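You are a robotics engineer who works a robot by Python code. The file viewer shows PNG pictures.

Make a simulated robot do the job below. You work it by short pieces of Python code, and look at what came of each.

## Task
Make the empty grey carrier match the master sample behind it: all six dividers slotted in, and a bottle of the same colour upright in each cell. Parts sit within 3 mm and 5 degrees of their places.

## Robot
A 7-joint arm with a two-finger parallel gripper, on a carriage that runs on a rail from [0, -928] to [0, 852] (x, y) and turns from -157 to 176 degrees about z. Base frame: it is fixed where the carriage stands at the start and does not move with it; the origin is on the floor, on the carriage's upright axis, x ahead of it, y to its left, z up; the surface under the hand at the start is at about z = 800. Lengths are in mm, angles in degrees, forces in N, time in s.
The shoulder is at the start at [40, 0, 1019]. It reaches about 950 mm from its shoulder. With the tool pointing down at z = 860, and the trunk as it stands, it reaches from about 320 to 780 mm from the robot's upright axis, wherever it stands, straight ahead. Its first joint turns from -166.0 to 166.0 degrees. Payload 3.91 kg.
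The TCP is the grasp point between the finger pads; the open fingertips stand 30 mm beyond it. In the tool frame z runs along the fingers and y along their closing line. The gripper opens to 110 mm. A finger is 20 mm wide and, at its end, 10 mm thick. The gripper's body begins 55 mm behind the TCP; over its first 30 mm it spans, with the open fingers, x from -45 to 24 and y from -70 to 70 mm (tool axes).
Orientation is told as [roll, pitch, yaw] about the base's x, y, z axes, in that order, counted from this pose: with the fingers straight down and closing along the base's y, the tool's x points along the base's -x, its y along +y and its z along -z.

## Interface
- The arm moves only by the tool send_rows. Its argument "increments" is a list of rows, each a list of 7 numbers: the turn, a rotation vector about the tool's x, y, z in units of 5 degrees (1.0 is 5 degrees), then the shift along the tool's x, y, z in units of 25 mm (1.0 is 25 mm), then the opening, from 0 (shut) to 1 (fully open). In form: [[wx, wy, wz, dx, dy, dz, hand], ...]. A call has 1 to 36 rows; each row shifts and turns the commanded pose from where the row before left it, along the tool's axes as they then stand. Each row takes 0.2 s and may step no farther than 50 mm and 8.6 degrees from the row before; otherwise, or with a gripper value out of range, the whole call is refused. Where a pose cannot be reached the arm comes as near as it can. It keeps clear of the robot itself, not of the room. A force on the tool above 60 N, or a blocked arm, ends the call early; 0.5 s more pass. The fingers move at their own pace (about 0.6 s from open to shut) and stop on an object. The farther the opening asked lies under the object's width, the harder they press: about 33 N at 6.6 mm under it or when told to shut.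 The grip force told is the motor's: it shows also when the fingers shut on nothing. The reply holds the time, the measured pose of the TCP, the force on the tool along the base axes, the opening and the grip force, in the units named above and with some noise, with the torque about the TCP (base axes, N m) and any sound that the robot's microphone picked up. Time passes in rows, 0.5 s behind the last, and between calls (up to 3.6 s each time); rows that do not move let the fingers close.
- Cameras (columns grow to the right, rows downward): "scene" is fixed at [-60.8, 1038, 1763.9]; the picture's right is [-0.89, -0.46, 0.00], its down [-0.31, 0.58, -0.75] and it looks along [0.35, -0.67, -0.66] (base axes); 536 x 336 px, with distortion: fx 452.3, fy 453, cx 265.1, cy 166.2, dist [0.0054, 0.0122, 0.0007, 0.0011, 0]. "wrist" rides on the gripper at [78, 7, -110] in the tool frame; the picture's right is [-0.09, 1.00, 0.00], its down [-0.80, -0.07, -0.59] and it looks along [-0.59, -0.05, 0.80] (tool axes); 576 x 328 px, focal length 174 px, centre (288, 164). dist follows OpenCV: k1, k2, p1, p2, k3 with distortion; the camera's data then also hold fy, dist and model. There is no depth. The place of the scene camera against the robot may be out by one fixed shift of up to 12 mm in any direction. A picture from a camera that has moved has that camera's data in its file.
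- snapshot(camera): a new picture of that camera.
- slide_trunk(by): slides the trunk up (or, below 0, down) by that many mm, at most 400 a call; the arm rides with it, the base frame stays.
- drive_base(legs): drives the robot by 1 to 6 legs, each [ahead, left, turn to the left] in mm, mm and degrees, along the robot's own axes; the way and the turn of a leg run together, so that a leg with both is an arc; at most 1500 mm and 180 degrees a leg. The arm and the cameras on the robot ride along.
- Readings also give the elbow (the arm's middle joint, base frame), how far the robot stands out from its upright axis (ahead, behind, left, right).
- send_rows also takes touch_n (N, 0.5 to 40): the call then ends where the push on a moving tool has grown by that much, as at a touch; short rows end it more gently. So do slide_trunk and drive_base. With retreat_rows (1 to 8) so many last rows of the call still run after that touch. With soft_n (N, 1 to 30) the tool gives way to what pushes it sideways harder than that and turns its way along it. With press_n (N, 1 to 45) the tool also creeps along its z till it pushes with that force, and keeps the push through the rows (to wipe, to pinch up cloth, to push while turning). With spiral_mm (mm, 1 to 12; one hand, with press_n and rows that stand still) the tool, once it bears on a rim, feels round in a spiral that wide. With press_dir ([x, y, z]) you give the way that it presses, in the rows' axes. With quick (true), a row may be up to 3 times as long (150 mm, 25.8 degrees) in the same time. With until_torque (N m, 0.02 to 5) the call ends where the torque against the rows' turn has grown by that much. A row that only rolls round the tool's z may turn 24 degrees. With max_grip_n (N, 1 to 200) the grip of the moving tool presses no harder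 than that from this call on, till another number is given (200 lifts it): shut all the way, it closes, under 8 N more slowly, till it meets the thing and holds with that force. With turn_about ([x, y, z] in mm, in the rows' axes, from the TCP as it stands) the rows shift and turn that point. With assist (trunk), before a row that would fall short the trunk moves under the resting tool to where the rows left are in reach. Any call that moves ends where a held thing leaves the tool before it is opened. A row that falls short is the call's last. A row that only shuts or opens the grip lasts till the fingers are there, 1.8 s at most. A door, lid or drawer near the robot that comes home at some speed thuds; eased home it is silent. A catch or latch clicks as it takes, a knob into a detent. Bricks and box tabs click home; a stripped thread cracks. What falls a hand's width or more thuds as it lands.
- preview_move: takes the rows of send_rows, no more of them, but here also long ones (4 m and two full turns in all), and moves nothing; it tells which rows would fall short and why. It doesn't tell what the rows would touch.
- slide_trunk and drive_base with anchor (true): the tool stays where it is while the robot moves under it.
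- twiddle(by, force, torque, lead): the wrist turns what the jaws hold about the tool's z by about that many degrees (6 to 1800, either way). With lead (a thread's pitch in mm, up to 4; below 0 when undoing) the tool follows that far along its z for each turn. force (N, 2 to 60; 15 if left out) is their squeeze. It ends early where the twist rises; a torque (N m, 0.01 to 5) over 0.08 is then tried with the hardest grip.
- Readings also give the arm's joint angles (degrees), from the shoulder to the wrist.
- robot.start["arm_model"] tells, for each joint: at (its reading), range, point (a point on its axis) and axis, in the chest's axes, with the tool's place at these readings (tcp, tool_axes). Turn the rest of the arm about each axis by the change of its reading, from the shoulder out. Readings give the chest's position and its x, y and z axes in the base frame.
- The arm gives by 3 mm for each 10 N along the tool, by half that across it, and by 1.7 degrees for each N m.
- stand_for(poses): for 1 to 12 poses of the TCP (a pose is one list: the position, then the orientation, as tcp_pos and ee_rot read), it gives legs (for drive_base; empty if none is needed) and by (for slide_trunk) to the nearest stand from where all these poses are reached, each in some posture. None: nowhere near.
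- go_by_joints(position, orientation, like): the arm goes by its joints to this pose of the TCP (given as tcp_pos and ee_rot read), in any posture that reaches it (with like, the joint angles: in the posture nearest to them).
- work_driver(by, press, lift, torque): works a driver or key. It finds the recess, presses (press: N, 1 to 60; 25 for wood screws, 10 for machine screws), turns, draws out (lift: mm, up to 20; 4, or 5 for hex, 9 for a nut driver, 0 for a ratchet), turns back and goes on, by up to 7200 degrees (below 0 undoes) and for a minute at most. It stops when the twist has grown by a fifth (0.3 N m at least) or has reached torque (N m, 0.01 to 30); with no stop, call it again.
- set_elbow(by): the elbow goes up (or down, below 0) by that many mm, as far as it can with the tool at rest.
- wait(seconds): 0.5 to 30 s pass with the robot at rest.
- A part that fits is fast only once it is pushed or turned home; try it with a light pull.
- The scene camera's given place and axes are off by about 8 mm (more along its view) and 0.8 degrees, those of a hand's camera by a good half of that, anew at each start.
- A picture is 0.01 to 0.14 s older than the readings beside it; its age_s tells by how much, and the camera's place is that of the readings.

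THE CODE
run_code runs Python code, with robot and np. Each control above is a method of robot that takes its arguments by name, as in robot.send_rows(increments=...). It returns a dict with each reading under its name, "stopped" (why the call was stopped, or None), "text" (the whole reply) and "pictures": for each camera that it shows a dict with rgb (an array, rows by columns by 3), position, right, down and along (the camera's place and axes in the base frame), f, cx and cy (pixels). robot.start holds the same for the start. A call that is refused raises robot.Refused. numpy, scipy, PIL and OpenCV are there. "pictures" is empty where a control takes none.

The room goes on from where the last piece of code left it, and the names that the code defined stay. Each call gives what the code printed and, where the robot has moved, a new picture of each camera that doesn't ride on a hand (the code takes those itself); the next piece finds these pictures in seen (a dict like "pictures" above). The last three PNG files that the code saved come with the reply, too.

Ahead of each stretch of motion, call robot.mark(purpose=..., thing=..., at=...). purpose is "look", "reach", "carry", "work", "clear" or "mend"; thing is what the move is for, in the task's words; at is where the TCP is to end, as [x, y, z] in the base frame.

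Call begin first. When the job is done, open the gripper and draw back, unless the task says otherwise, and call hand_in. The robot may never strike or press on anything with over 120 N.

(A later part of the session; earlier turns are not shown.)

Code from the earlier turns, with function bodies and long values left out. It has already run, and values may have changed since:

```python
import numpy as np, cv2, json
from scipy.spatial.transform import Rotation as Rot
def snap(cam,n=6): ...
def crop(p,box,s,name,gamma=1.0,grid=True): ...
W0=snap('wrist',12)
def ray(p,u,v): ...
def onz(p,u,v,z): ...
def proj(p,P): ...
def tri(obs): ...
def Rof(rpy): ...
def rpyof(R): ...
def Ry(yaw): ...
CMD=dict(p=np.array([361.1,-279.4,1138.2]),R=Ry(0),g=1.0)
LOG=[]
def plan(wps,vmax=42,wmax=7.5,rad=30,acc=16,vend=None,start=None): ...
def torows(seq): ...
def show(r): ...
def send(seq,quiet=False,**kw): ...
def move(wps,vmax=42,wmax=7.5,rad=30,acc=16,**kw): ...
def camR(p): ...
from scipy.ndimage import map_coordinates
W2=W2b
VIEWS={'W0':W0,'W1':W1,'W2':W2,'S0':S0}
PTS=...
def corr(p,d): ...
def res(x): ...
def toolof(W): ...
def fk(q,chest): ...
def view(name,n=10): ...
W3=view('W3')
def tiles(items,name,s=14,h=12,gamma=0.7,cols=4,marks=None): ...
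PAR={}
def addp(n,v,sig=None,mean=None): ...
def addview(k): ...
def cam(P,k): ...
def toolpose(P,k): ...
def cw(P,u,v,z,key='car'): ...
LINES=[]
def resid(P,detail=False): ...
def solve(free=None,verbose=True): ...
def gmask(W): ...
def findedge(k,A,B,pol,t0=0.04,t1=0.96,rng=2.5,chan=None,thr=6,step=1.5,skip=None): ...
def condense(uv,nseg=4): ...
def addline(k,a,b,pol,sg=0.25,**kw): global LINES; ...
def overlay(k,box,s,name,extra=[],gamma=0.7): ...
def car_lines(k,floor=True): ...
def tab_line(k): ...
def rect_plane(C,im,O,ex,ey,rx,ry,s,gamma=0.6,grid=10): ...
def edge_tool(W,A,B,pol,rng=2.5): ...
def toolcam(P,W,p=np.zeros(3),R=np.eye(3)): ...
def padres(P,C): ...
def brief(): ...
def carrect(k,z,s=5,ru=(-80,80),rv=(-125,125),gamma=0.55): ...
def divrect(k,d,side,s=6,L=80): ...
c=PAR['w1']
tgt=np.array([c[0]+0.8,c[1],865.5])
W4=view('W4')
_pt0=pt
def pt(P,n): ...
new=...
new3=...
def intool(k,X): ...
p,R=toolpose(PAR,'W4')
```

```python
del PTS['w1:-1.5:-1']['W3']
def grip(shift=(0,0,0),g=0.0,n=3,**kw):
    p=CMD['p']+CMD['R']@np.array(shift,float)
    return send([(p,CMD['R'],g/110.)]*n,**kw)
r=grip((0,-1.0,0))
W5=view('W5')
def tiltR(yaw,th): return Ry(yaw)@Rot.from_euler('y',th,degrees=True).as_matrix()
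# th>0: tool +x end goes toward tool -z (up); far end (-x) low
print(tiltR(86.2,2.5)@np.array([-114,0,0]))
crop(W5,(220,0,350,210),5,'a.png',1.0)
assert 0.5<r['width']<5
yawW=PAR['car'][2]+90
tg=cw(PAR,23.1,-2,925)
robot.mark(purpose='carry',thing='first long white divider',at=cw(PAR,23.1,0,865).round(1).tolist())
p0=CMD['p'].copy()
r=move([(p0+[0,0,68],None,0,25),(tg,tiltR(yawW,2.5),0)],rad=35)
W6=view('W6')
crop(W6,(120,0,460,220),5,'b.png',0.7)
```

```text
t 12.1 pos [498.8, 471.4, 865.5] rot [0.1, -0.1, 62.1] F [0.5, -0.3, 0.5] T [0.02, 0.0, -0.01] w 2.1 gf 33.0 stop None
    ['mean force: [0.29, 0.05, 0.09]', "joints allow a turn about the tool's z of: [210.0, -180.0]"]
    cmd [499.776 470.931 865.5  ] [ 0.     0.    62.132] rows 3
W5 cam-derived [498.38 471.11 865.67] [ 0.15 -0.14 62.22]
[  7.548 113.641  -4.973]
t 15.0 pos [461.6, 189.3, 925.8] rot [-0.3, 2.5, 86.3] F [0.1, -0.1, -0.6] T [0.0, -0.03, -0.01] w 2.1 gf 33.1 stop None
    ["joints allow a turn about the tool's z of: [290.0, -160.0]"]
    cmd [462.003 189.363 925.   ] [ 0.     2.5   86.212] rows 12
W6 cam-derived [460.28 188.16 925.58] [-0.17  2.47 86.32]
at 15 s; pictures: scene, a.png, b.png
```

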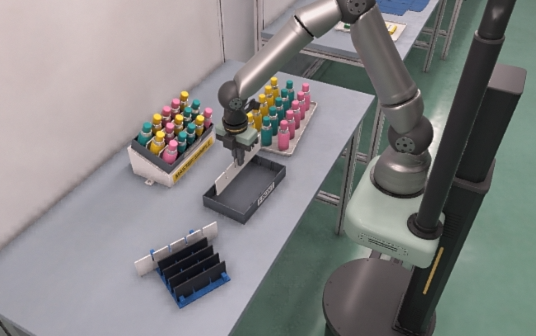

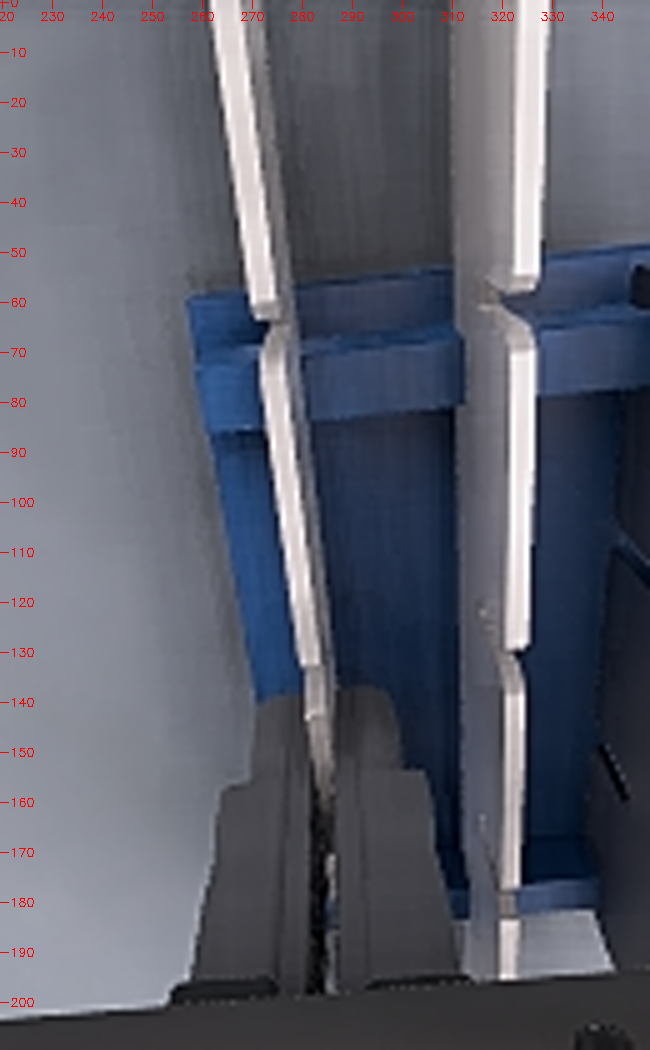

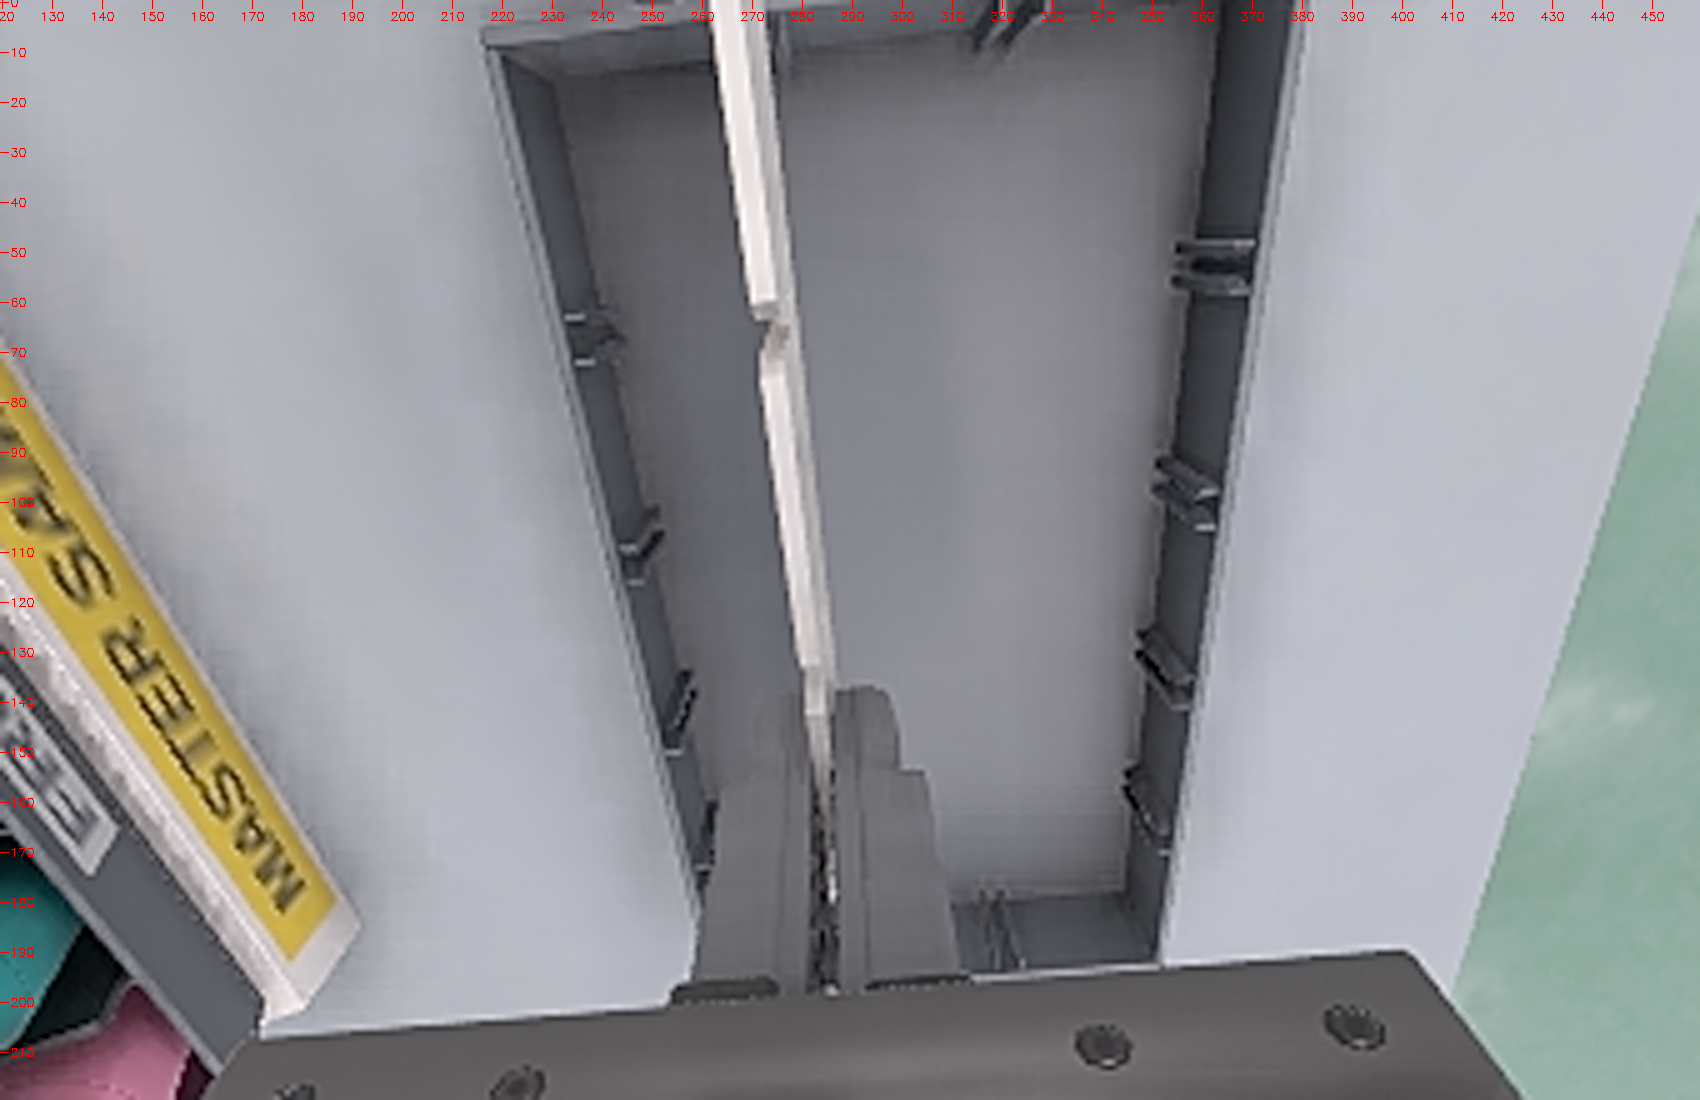

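```python
addp('guide',[2,3.9,839.5],[1,1,3])
_pt1=pt
def pt(P,n):
    if n[0]=='g':
        _,side,i,e=n.split(':');a,b,t=P['cdim'][:3];gi,gs,gz=P['guide'];w=float(i)*P['pitch'][0]+float(e)*gs
        if side in 'FN': return cw(P,(a-t-gi)*(1 if side=='F' else -1),w,gz)
        return cw(P,w,(b-t-gi)*(1 if side=='L' else -1),gz)
    return _pt1(P,n)
def blob(W,uv,r=2.2):
    im=W['f32'].mean(2);u,v=uv
    for it in range(4):
        xs=np.arange(-r,r+.01,0.2);X,Y=np.meshgrid(xs,xs);m=X**2+Y**2<=r*r
        val=map_coordinates(im,[v+Y,u+X],order=1);w=np.clip(val-(np.median(val[m])+val[m].max())/2,0,None)*m
        u+=(w*X).sum()/w.sum();v+=(w*Y).sum()/w.sum()
    return (u,v)
G6={'g:F:-1.5:-1':(234.6,63),'g:F:-1.5:1':(236.3,72),'g:F:-0.5:-1':(245.3,109.3),'g:F:-0.5:1':(246.7,116),'g:F:0.5:1':(254.3,150),'g:N:-1.5:-1':(368.3,48.2),'g:N:-1.5:1':(367,58.3),'g:N:-0.5:-1':(361.3,98.2),'g:N:-0.5:1':(360.5,105),'g:N:0.5:1':(355.3,141),'g:N:1.5:1':(352.3,170.3)}
G2={'g:N:-0.5:-1':(303,25.8),'g:N:-0.5:1':(308.8,33.2),'g:N:0.5:-1':(333.3,64.3),'g:N:0.5:1':(337.8,70),'g:N:1.5:-1':(358,95.5),'g:N:1.5:1':(361.5,100.3),'g:F:-1.5:-1':(191.6,97.2),'g:F:-1.5:1':(198.8,101.8),'g:F:-0.5:1':(232.3,126.8),'g:R:0.5:-1':(176,30.8),'g:R:0.5:1':(171.8,37.8),'g:L:-0.5:1':(347.3,145.6),'g:L:-0.5:-1':(353,142)}
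for k,uv in G6.items(): PTS.setdefault(k,{})['W6']=uv
for k,uv in G2.items(): PTS.setdefault(k,{})['W2']=uv
tiles([(W6,uv) for uv in G6.values()]+[(W2,uv) for uv in G2.values()]+[(W6,uv) for uv in[(272.2,60),(281.8,133),(274,73.5),(283,142.5),(216,6.5),(220,9.5)]],'a.png',cols=6,h=9,gamma=0.7)
addview('W6'); tab_line('W6')
for it in range(2):
    for a,b in ['BC','DA']:
        A,B=pt(PAR,'c'+a+'i'),pt(PAR,'c'+b+'i');o=(A+B)/2-cw(PAR,0,0,A[2]);o/=np.linalg.norm(o)
        addline('W6','c'+a+'i','c'+b+'i',o,rng=2.5-it); addline('W6','c'+a+'f','c'+b+'f',-o,rng=2.5,sg=0.35,thr=4)
    addline('W6','cAf','cBf',[0,-1,0],t0=0.62,sg=0.35,thr=4); addline('W6','cCf','cDf',[0,1,0],t0=0.72,sg=0.35,thr=3)
    SD=solve(verbose=False)
brief(); print(PAR['vW6'],PAR['pitch'],PAR['guide'])
overlay('W6',(190,0,400,210),6,'b.png')
```

```text
{'dw': [0.29, 0.52, 0.87, 0.58, -4.01, -4.53], 'foc': [-0.0, 0.0, -0.0], 'tip': [9.57, 30.06, 0.73], 'padw': [19.26], 'car': [439.15, 192.92, -3.79], 'cdim': [70.48, 116.28, 2.31, 841.82, 805.15], 'zt': [798.8], 'wl': [113.89], 'kl': [67.07], 'zw': [860.91], 'w1': [497.84, 471.17, 62.16], 'tedge': [250.22, -0.04], 'vW0': [0.0, -0.02, 0.05, -0.15, -0.01, 0.44], 'vW1': [0.01, 0.03, -0.06, 0.38, -0.42, -1.04], 'vW2': [0.03, -0.02, 0.03, -0.36, 0.07, -0.04], 'vW3': [-0.0, 0.03, -0.04, -0.3, 0.06, -0.07]} chi2 144.6 cam in tool [  83.543    8.001 -111.56 ]
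   {'w1:-0.5:-1@W3': [-0.0, -2.2], 'LcCf-cDf@W6': [-4.0]}
[-0.023 -0.082 -0.007  0.19   0.558  0.395] [46.097] [  2.339   3.982 839.651]
at 15 s; pictures: a.png, b.png
```

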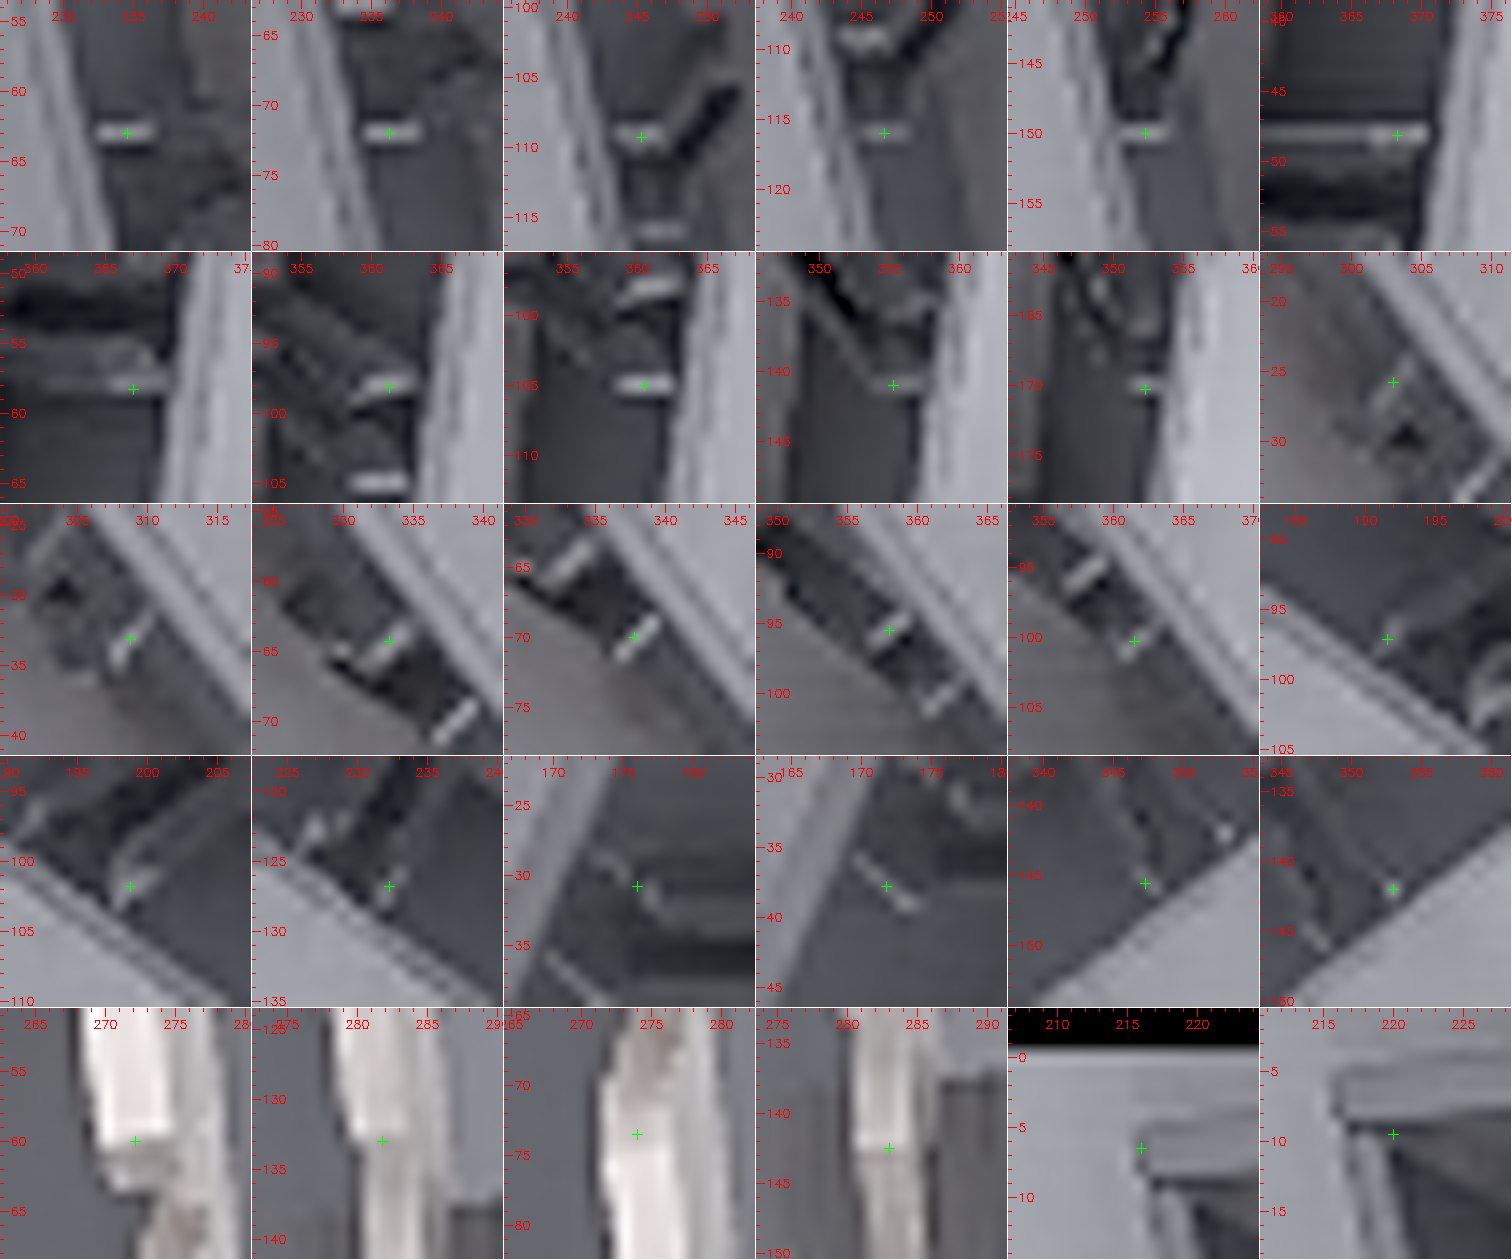

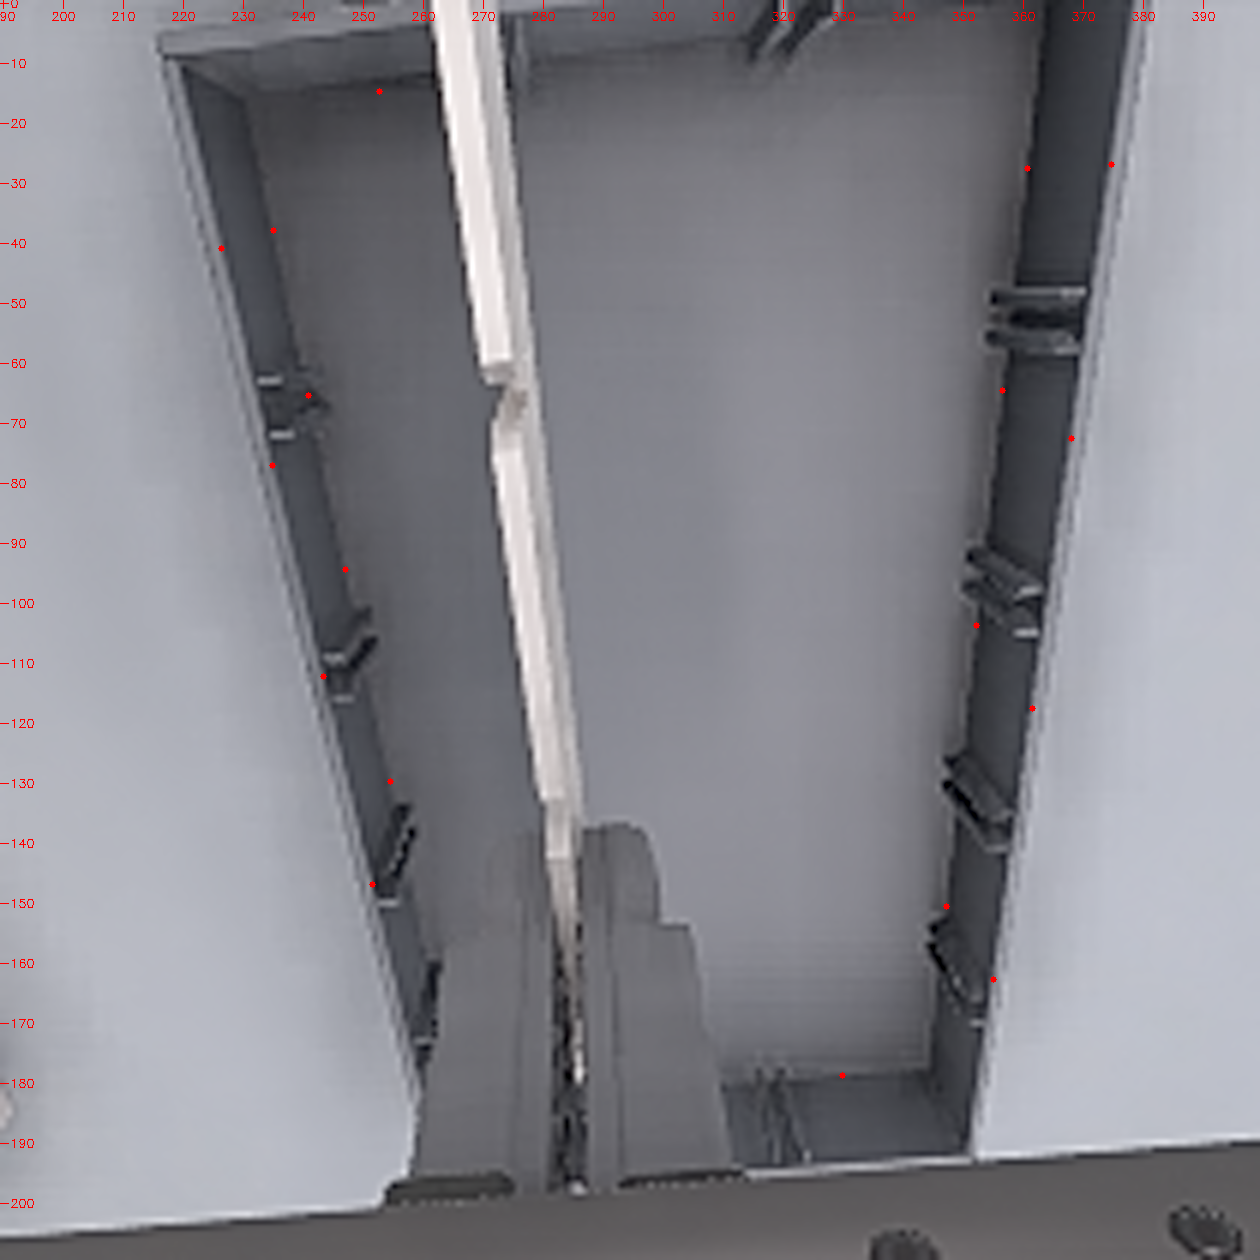

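```python
LINES[:]=[l for l in LINES if l[:3]!=('W6','cCf','cDf')]
SD=solve(verbose=False)
tc=toolcam(PAR,W0)
for uv,u in [((272.1,60.1),-1.5),((281.6,133.0),-0.5)]:
    X=onz(tc,*uv,4.6); print(X, 'centre x',X[0]+(u*PAR['pitch'][0]-PAR['mouth'][0]))
def tocar(X):
    c=PAR['car'];a=np.radians(c[2]);X=np.atleast_2d(X)-[c[0],c[1],0]
    return np.stack([X[:,0]*np.cos(a)+X[:,1]*np.sin(a),-X[:,0]*np.sin(a)+X[:,1]*np.cos(a),X[:,2]],1)
p,R=toolpose(PAR,'W6'); print(p,rpyof(R),PAR['car'],PAR['cdim'])
x0=0.3
print(tocar([p+R@np.array([x0+x,0,60.1]) for x in(113.7,0,-113.7)]))
print('cmd',tocar([CMD['p']+CMD['R']@np.array([x0+x,0,60.1]) for x in(113.7,0,-113.7)]))
```

```text
[73.229 -0.103  4.6  ] centre x 0.4702692741883965
[26.924  0.013  4.6  ] centre x 0.177167635190429
[460.493 188.924 925.898] [-0.236  2.468 86.324] [439.139 192.935  -3.788] [ 70.463 116.332   2.301 841.78  805.174]
[[  22.048 -119.073  870.762]
 [  21.826   -5.479  865.867]
 [  21.604  108.115  860.972]]
cmd [[  23.051 -118.567  869.93 ]
 [  23.05    -4.975  864.97 ]
 [  23.05   108.616  860.011]]
at 15 s; pictures: none, as the robot has not moved
```

```python
def carw(u,v,z): return cw(PAR,u,v,z)
def platepose(u,v,z,yaw,th,hand):
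    R=tiltR(yaw,th); return carw(u,v,z)-R@np.array(hand),R
def camtool():
    return toolof(robot.snapshot(camera='wrist')['pictures']['wrist'])
hand=[0.3,0,60.1]; U=PAR['pitch'][0]/2; yawW=PAR['car'][2]+90-0.1
off=CMD['p']-toolpose(PAR,'W6')[0]; print(off)
def wp(u,v,z,th,v_=None):
    p,R=platepose(u,v,z,yawW,th,hand); return (p+off,R,0) if v_ is None else (p+off,R,0,v_)
r=move([wp(U,-2,852,2.5,12),wp(U,-2,840.7,2.5,5)],rad=5,touch_n=3)
def report(L):
    p,R=camtool(); print('plate corners in carrier',tocar([p+R@(np.array(hand)+[x,0,0]) for x in(L,0,-L)]).round(1).tolist(),'off',(CMD['p']-p).round(2),rpyof(R).round(2)); return p,R
report(113.7)
W7=view('W7'); crop(W7,(120,0,460,220),5,'a.png',0.7)
```

```text
[ 1.51   0.439 -0.898]
t 16.4 pos [463.7, 191.5, 900.0] rot [-0.2, 2.5, 86.3] F [0.4, 0.4, -0.5] T [-0.01, -0.03, 0.04] w 2.1 gf 32.4 stop None
    ["joints allow a turn about the tool's z of: [290.0, -160.0]"]
    cmd [463.67  192.774 899.832] [-0.     2.5   86.112] rows 4
plate corners in carrier [[24.1, -115.0, 845.7], [23.8, -1.4, 840.7], [23.5, 112.2, 835.8]] off [ 0.8  -0.07 -0.91] [-0.09  2.49 86.38]
W7 cam-derived [462.87 192.84 900.74] [-0.09  2.49 86.38]
at 16 s; pictures: scene, a.png
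```

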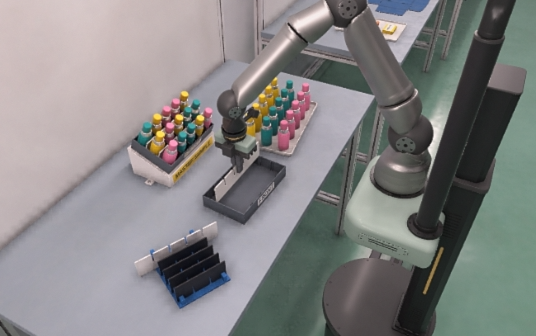

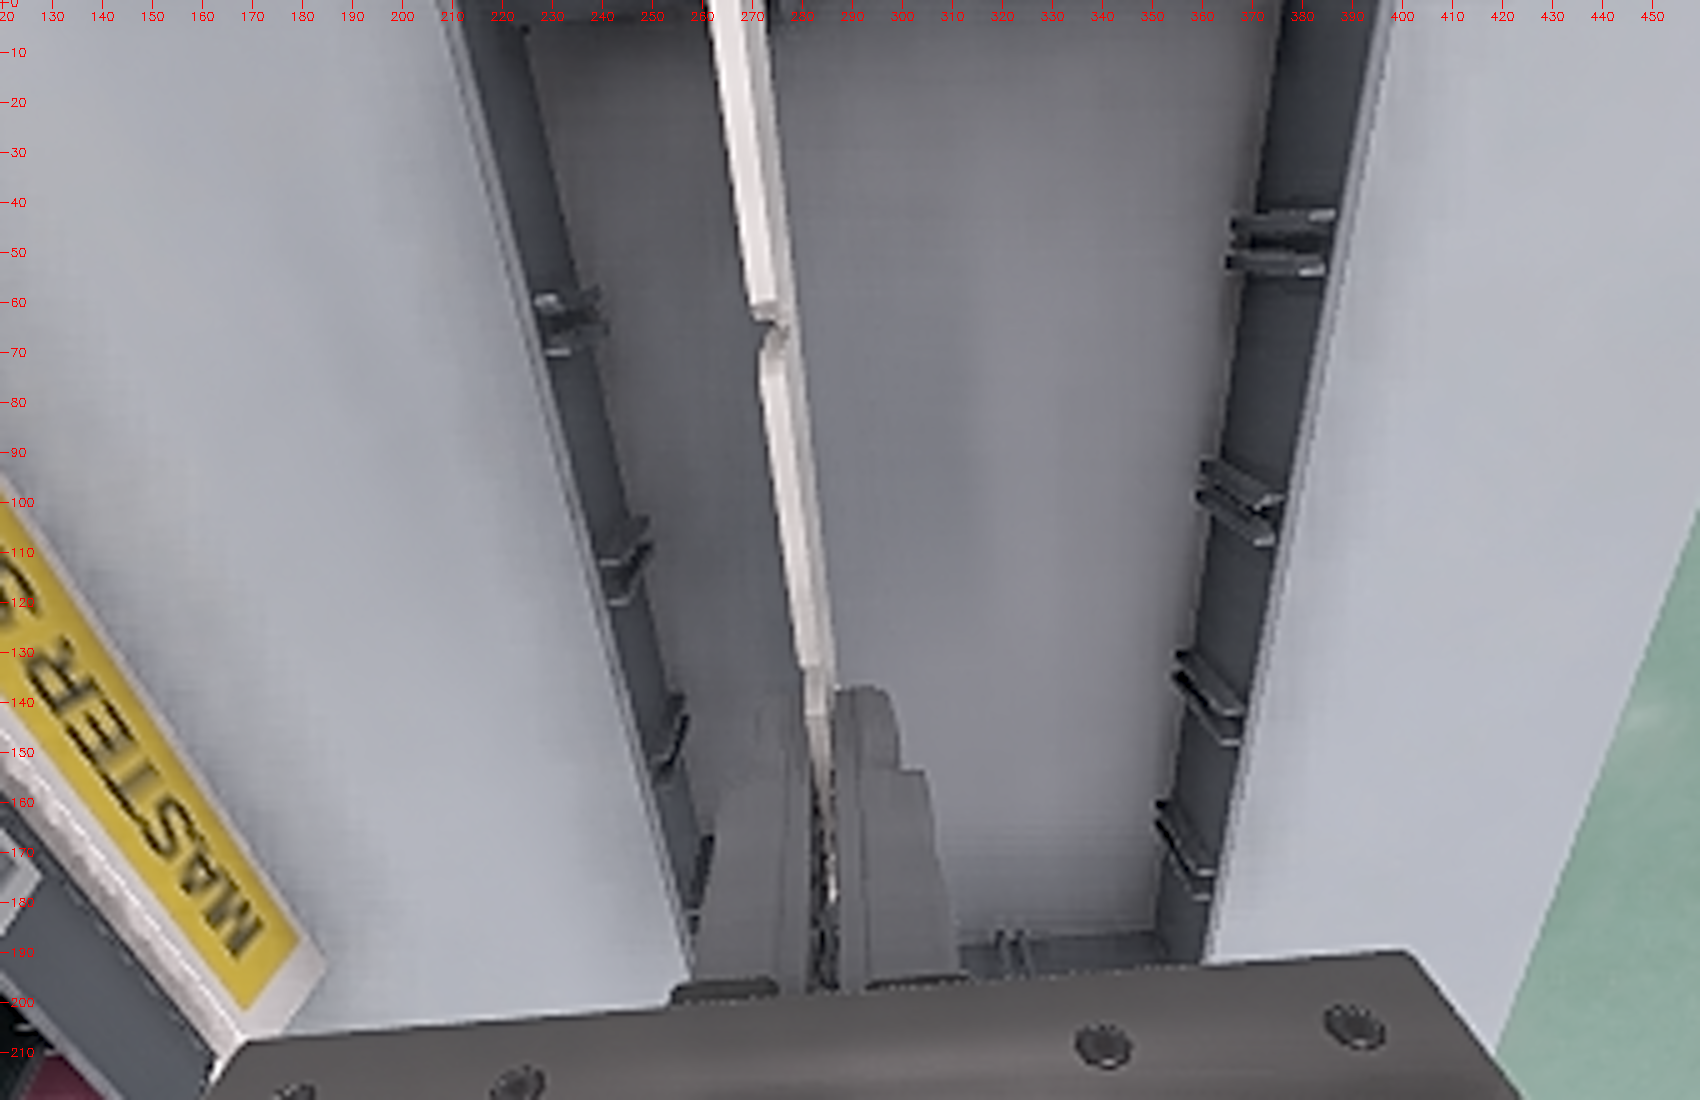

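```python
def dashes(k,sides='FN',idx=None,maxd=1.6,rng=2.0):
    """match the bright rib-top dashes near their predicted places"""
    W=VIEWS[k];C=cam(PAR,k);im=W['f32'].mean(2);m=gmask(W);out={}
    a=np.radians(PAR['car'][2]);eu=np.array([np.cos(a),np.sin(a),0]);ev=np.array([-np.sin(a),np.cos(a),0])
    for sd in sides:
        for i in ([-1.5,-0.5,0.5,1.5] if sd in 'FN' else [-0.5,0.5]):
            if idx is not None and i not in idx: continue
            al,ac=(eu,ev) if sd in 'FN' else (ev,eu)
            for e in(-1,1):
                n='g:%s:%s:%d'%(sd,i,e);X=pt(PAR,n);q=proj(C,X)[0]
                if not(4<q[0]<571 and 3<q[1]<320) or m[int(q[1]),int(q[0])]: continue
                ss=np.arange(-4,4.01,0.1);P=X+ss[:,None,None]*ac+np.linspace(-1,1,5)[None,:,None]*al
                uv=proj(C,P.reshape(-1,3));pr=map_coordinates(im,[uv[:,1],uv[:,0]],order=1).reshape(len(ss),5).mean(1)
                from scipy.ndimage import gaussian_filter1d as gf
                g=gf(pr,3,mode='nearest')-gf(pr,12,mode='nearest');g[np.abs(ss)>rng]=-99;j=np.argmax(g)
                if g[j]>5 and abs(ss[j])<rng-0.15: out[n]=(ss[j],proj(C,X+ss[j]*ac)[0],g[j])
    return out
def side_edges(k,sides=('BC','DA'),rng=2.5):
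    out={}
    for a,b in sides:
        A,B=pt(PAR,'c'+a+'i'),pt(PAR,'c'+b+'i');o=(A+B)/2-cw(PAR,0,0,A[2]);o/=np.linalg.norm(o)
        uv=condense(findedge(k,A,B,o,rng=rng))
        if uv is not None: out[a+b]=tocar([onz(cam(PAR,k),*q,A[2]) for q in uv])[:,:2].round(2).tolist()
    return out
for k in ['W6','W7']:
    print(k,{n:round(float(v[0]),1) for n,v in dashes(k).items()}); print(side_edges(k))
print(PAR['cdim'][0]-PAR['cdim'][2])
```

```text
W6 {'g:F:-1.5:-1': -0.2, 'g:F:-1.5:1': -0.1, 'g:F:-0.5:-1': -0.1, 'g:F:-0.5:1': 0.0, 'g:F:0.5:1': -0.3, 'g:N:-1.5:-1': -0.2, 'g:N:-1.5:1': -0.1, 'g:N:-0.5:-1': 0.2, 'g:N:-0.5:1': -0.1, 'g:N:0.5:-1': -0.7, 'g:N:0.5:1': -0.6, 'g:N:1.5:-1': 0.4, 'g:N:1.5:1': -0.5}
{'BC': [[-68.17, 58.4], [-68.1, -5.02], [-68.09, -52.21], [-68.09, -89.2]], 'DA': [[68.1, -93.06], [68.17, -65.19], [68.1, -27.47], [68.11, 21.04]]}
W7 {'g:F:-1.5:-1': -0.3, 'g:F:-1.5:1': -0.1, 'g:F:-0.5:-1': -0.4, 'g:F:-0.5:1': 0.0, 'g:F:0.5:-1': -0.7, 'g:F:0.5:1': -0.7, 'g:N:-1.5:-1': 0.0, 'g:N:-1.5:1': 0.1, 'g:N:-0.5:-1': 0.1, 'g:N:-0.5:1': 0.2, 'g:N:0.5:-1': 0.4, 'g:N:0.5:1': 0.2, 'g:N:1.5:-1': -0.2, 'g:N:1.5:1': -0.1}
{'BC': [[-68.47, 46.69], [-68.47, -8.36], [-68.48, -49.8], [-68.5, -82.4]], 'DA': [[67.83, -93.33], [67.88, -65.99], [67.9, -30.7], [67.87, 17.76]]}
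68.16273267186958
at 16 s; pictures: none, as the robot has not moved
```

```python
off=np.array([0.6,-0.07,-0.9]); yawW=PAR['car'][2]+90-0.2
r=move([wp(U,0.8,840.5,2.5,3),wp(U,0.6,834.5,0,3),wp(U,0.1,828,0,5),wp(U,0,803.5,0,5)],rad=0.5,touch_n=4)
report(113.7)
W8=view('W8'); crop(W8,(120,0,460,220),5,'a.png',0.7)
print({n:round(float(v[0]),1) for n,v in dashes('W8').items()}); print(side_edges('W8'))
```

```text
t 19.6 pos [461.8, 193.5, 864.9] rot [-0.1, 0.1, 85.9] F [-0.2, -0.2, 1.2] T [0.07, 0.02, 0.0] w 2.1 gf 32.9 stop stopped in row 12: the force on the tool changed by as much as was asked; the commanded pose now lies on the row's line, as far along as the tool got
    ["joints allow a turn about the tool's z of: [290.0, -160.0]", "stopped in row 12: the force on the tool changed by as much as was asked; the commanded pose now lies on the row's line, as far along as the tool got"]
    cmd [461.8 193.5 864.9] [-0.1  0.1 85.9] rows 12
plate corners in carrier [[24.0, -113.9, 804.7], [24.6, -0.2, 804.7], [25.1, 113.5, 804.6]] off [-1.69  2.05  0.11] [-0.17  0.02 85.95]
W8 cam-derived [463.49 191.45 864.79] [-0.17  0.02 85.95]
{'g:F:-1.5:-1': -0.4, 'g:F:-1.5:1': -0.5, 'g:F:-0.5:-1': -0.7, 'g:F:-0.5:1': -0.4, 'g:F:0.5:-1': -1.1, 'g:F:0.5:1': -1.2, 'g:N:-1.5:-1': -0.3, 'g:N:-1.5:1': -0.3, 'g:N:-0.5:-1': -0.5, 'g:N:-0.5:1': -0.7, 'g:N:0.5:-1': -1.0, 'g:N:0.5:1': -0.6}
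{'BC': [[-66.32, 33.0], [-66.32, 3.5], [-66.32, -20.78], [-67.82, -64.1]], 'DA': [[69.2, -92.77], [69.19, -66.25], [69.2, -32.01], [69.17, 14.16]]}
at 20 s; pictures: scene, a.png
```

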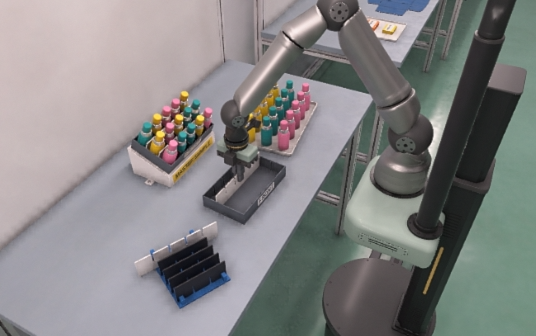

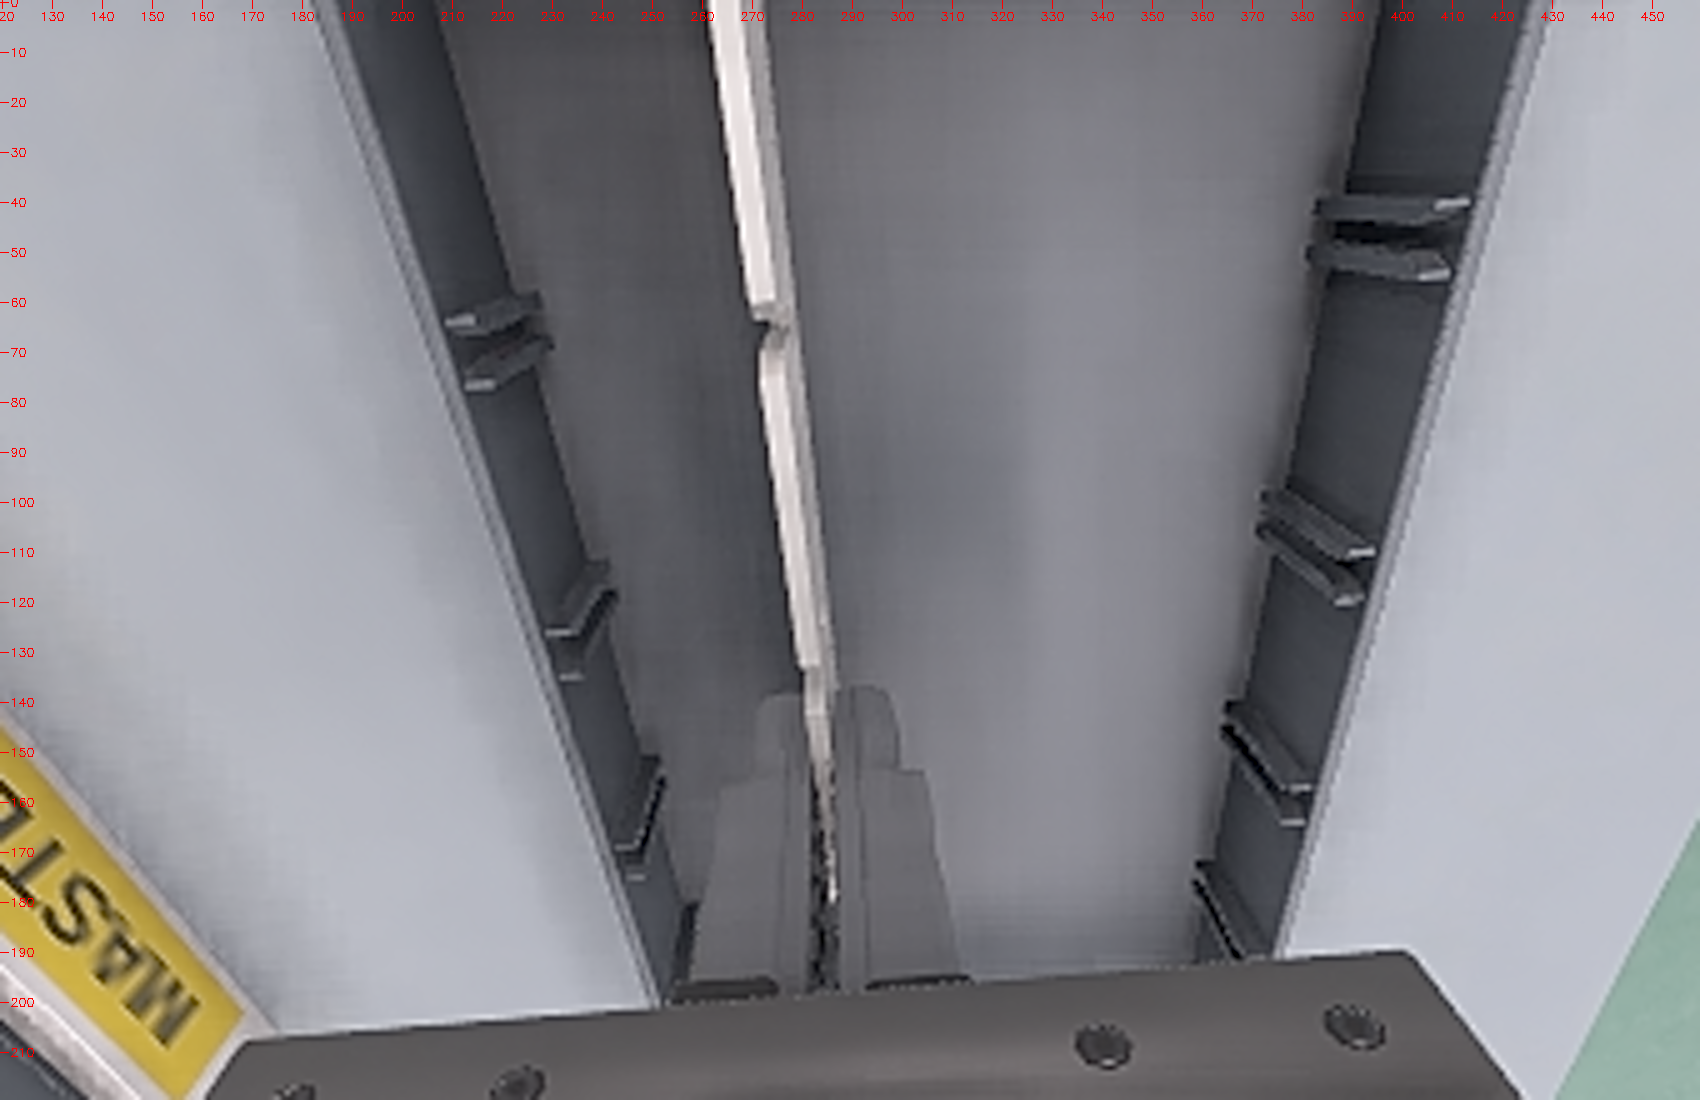

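```python
import re
pl,Rl=platepose(U,0,804.7,yawW,0,hand); CMD['p']=np.r_[(pl+off)[:2],864.8]; CMD['R']=Rl; print(CMD['p'])
def send(seq,quiet=False,**kw):
    rows=torows(seq); prev=(CMD['p'].copy(),CMD['R'].copy(),CMD['g'])
    r=robot.send_rows(increments=rows,**kw)
    if r['stopped'] is None:
        CMD.update(p=seq[-1][0].copy(),R=seq[-1][1].copy(),g=seq[-1][2])
    else:
        m=re.search(r'row (\d+)',r['stopped'])
        if m and "row's line" in r['stopped']:
            i=int(m.group(1))-1;a=seq[i-1] if i>0 else prev;b=seq[i];d=b[0]-a[0]
            t=float(np.clip((np.array(r['tcp_pos'])-a[0])@d/max(d@d,1e-9),-3,1))
            tr=max(t,0)
            CMD.update(p=a[0]+t*d,R=Rot.from_rotvec(tr*Rot.from_matrix(b[1]@a[1].T).as_rotvec()).as_matrix()@a[1],g=b[2])
        else: CMD.update(p=np.array(r['tcp_pos'],float),R=Rof(r['ee_rot']),g=seq[-1][2])
    LOG.append((dict(CMD),{k:v for k,v in r.items() if k!='pictures'}))
    if not quiet: show(r); print('    cmd',CMD['p'].round(2),rpyof(CMD['R']).round(2),'rows',len(rows))
    return r
def show(r):
    print('t',r['t'],'pos',r['tcp_pos'],'rot',r['ee_rot'],'F',r['wrist_force'],'T',r['wrist_torque'],'w',r['width'],'gf',r['grasp_force'],'stop',r['stopped'] and r['stopped'][:90])
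    known=('t:','tcp_pos','ee_rot','wrist_force','wrist_torque','width','grasp_force','joint angles','elbow','trunk travel','robot x','stands out','chest','joints allow','stopped in')
    ex=[l for l in r['text'].split('\n') if not l.startswith(known)]
    if ex: print('   ',ex)
def release(g,up,thing,vmax=30):
    """open, then rise straight"""
    p0=CMD['p'].copy(); robot.mark(purpose='clear',thing=thing,at=(p0+[0,0,up]).round(1).tolist())
    st=dict(p=p0,R=CMD['R'],g=g/110.)
    return send([(p0,CMD['R'],g/110.)]+plan([(p0+[0,0,up],None,g)],vmax=vmax,start=st))
c=PAR['w2']; print(c); tgt=np.array([c[0]+0.6,c[1],865.5])
release(18,42,'first long white divider')
W9=view('W9')
robot.mark(purpose='reach',thing='second long white divider',at=tgt.round(1).tolist())
r=move([(tgt+[0,0,48],c[2],18),(tgt,c[2],18,20)],rad=14)
W10=view('W10')
crop(W9,(120,0,460,220),5,'a.png',0.7); crop(W10,(200,0,450,210),5,'b.png',0.9)
```

```text
[462.715 191.645 864.8  ]
[471.054 485.229  62.209]
t 21.2 pos [462.5, 191.0, 907.4] rot [-0.1, 0.1, 85.9] F [0.6, -0.6, 0.5] T [0.01, -0.01, -0.02] w 18.3 gf 0.0 stop None
    cmd [462.72 191.64 906.8 ] [ 0.    0.   86.01] rows 5
W9 cam-derived [461.07 190.6  907.94] [ 0.01 -0.1  85.87]
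t 24.1 pos [472.0, 486.1, 866.3] rot [0.0, 0.1, 62.3] F [0.2, 0.5, -1.1] T [0.04, 0.04, 0.0] w 18.3 gf 0.1 stop None
    cmd [471.65 485.23 865.5 ] [ 0.    0.   62.21] rows 12
W10 cam-derived [471.44 483.75 865.58] [ 0.06  0.01 62.19]
at 24 s; pictures: scene, a.png, b.png
```

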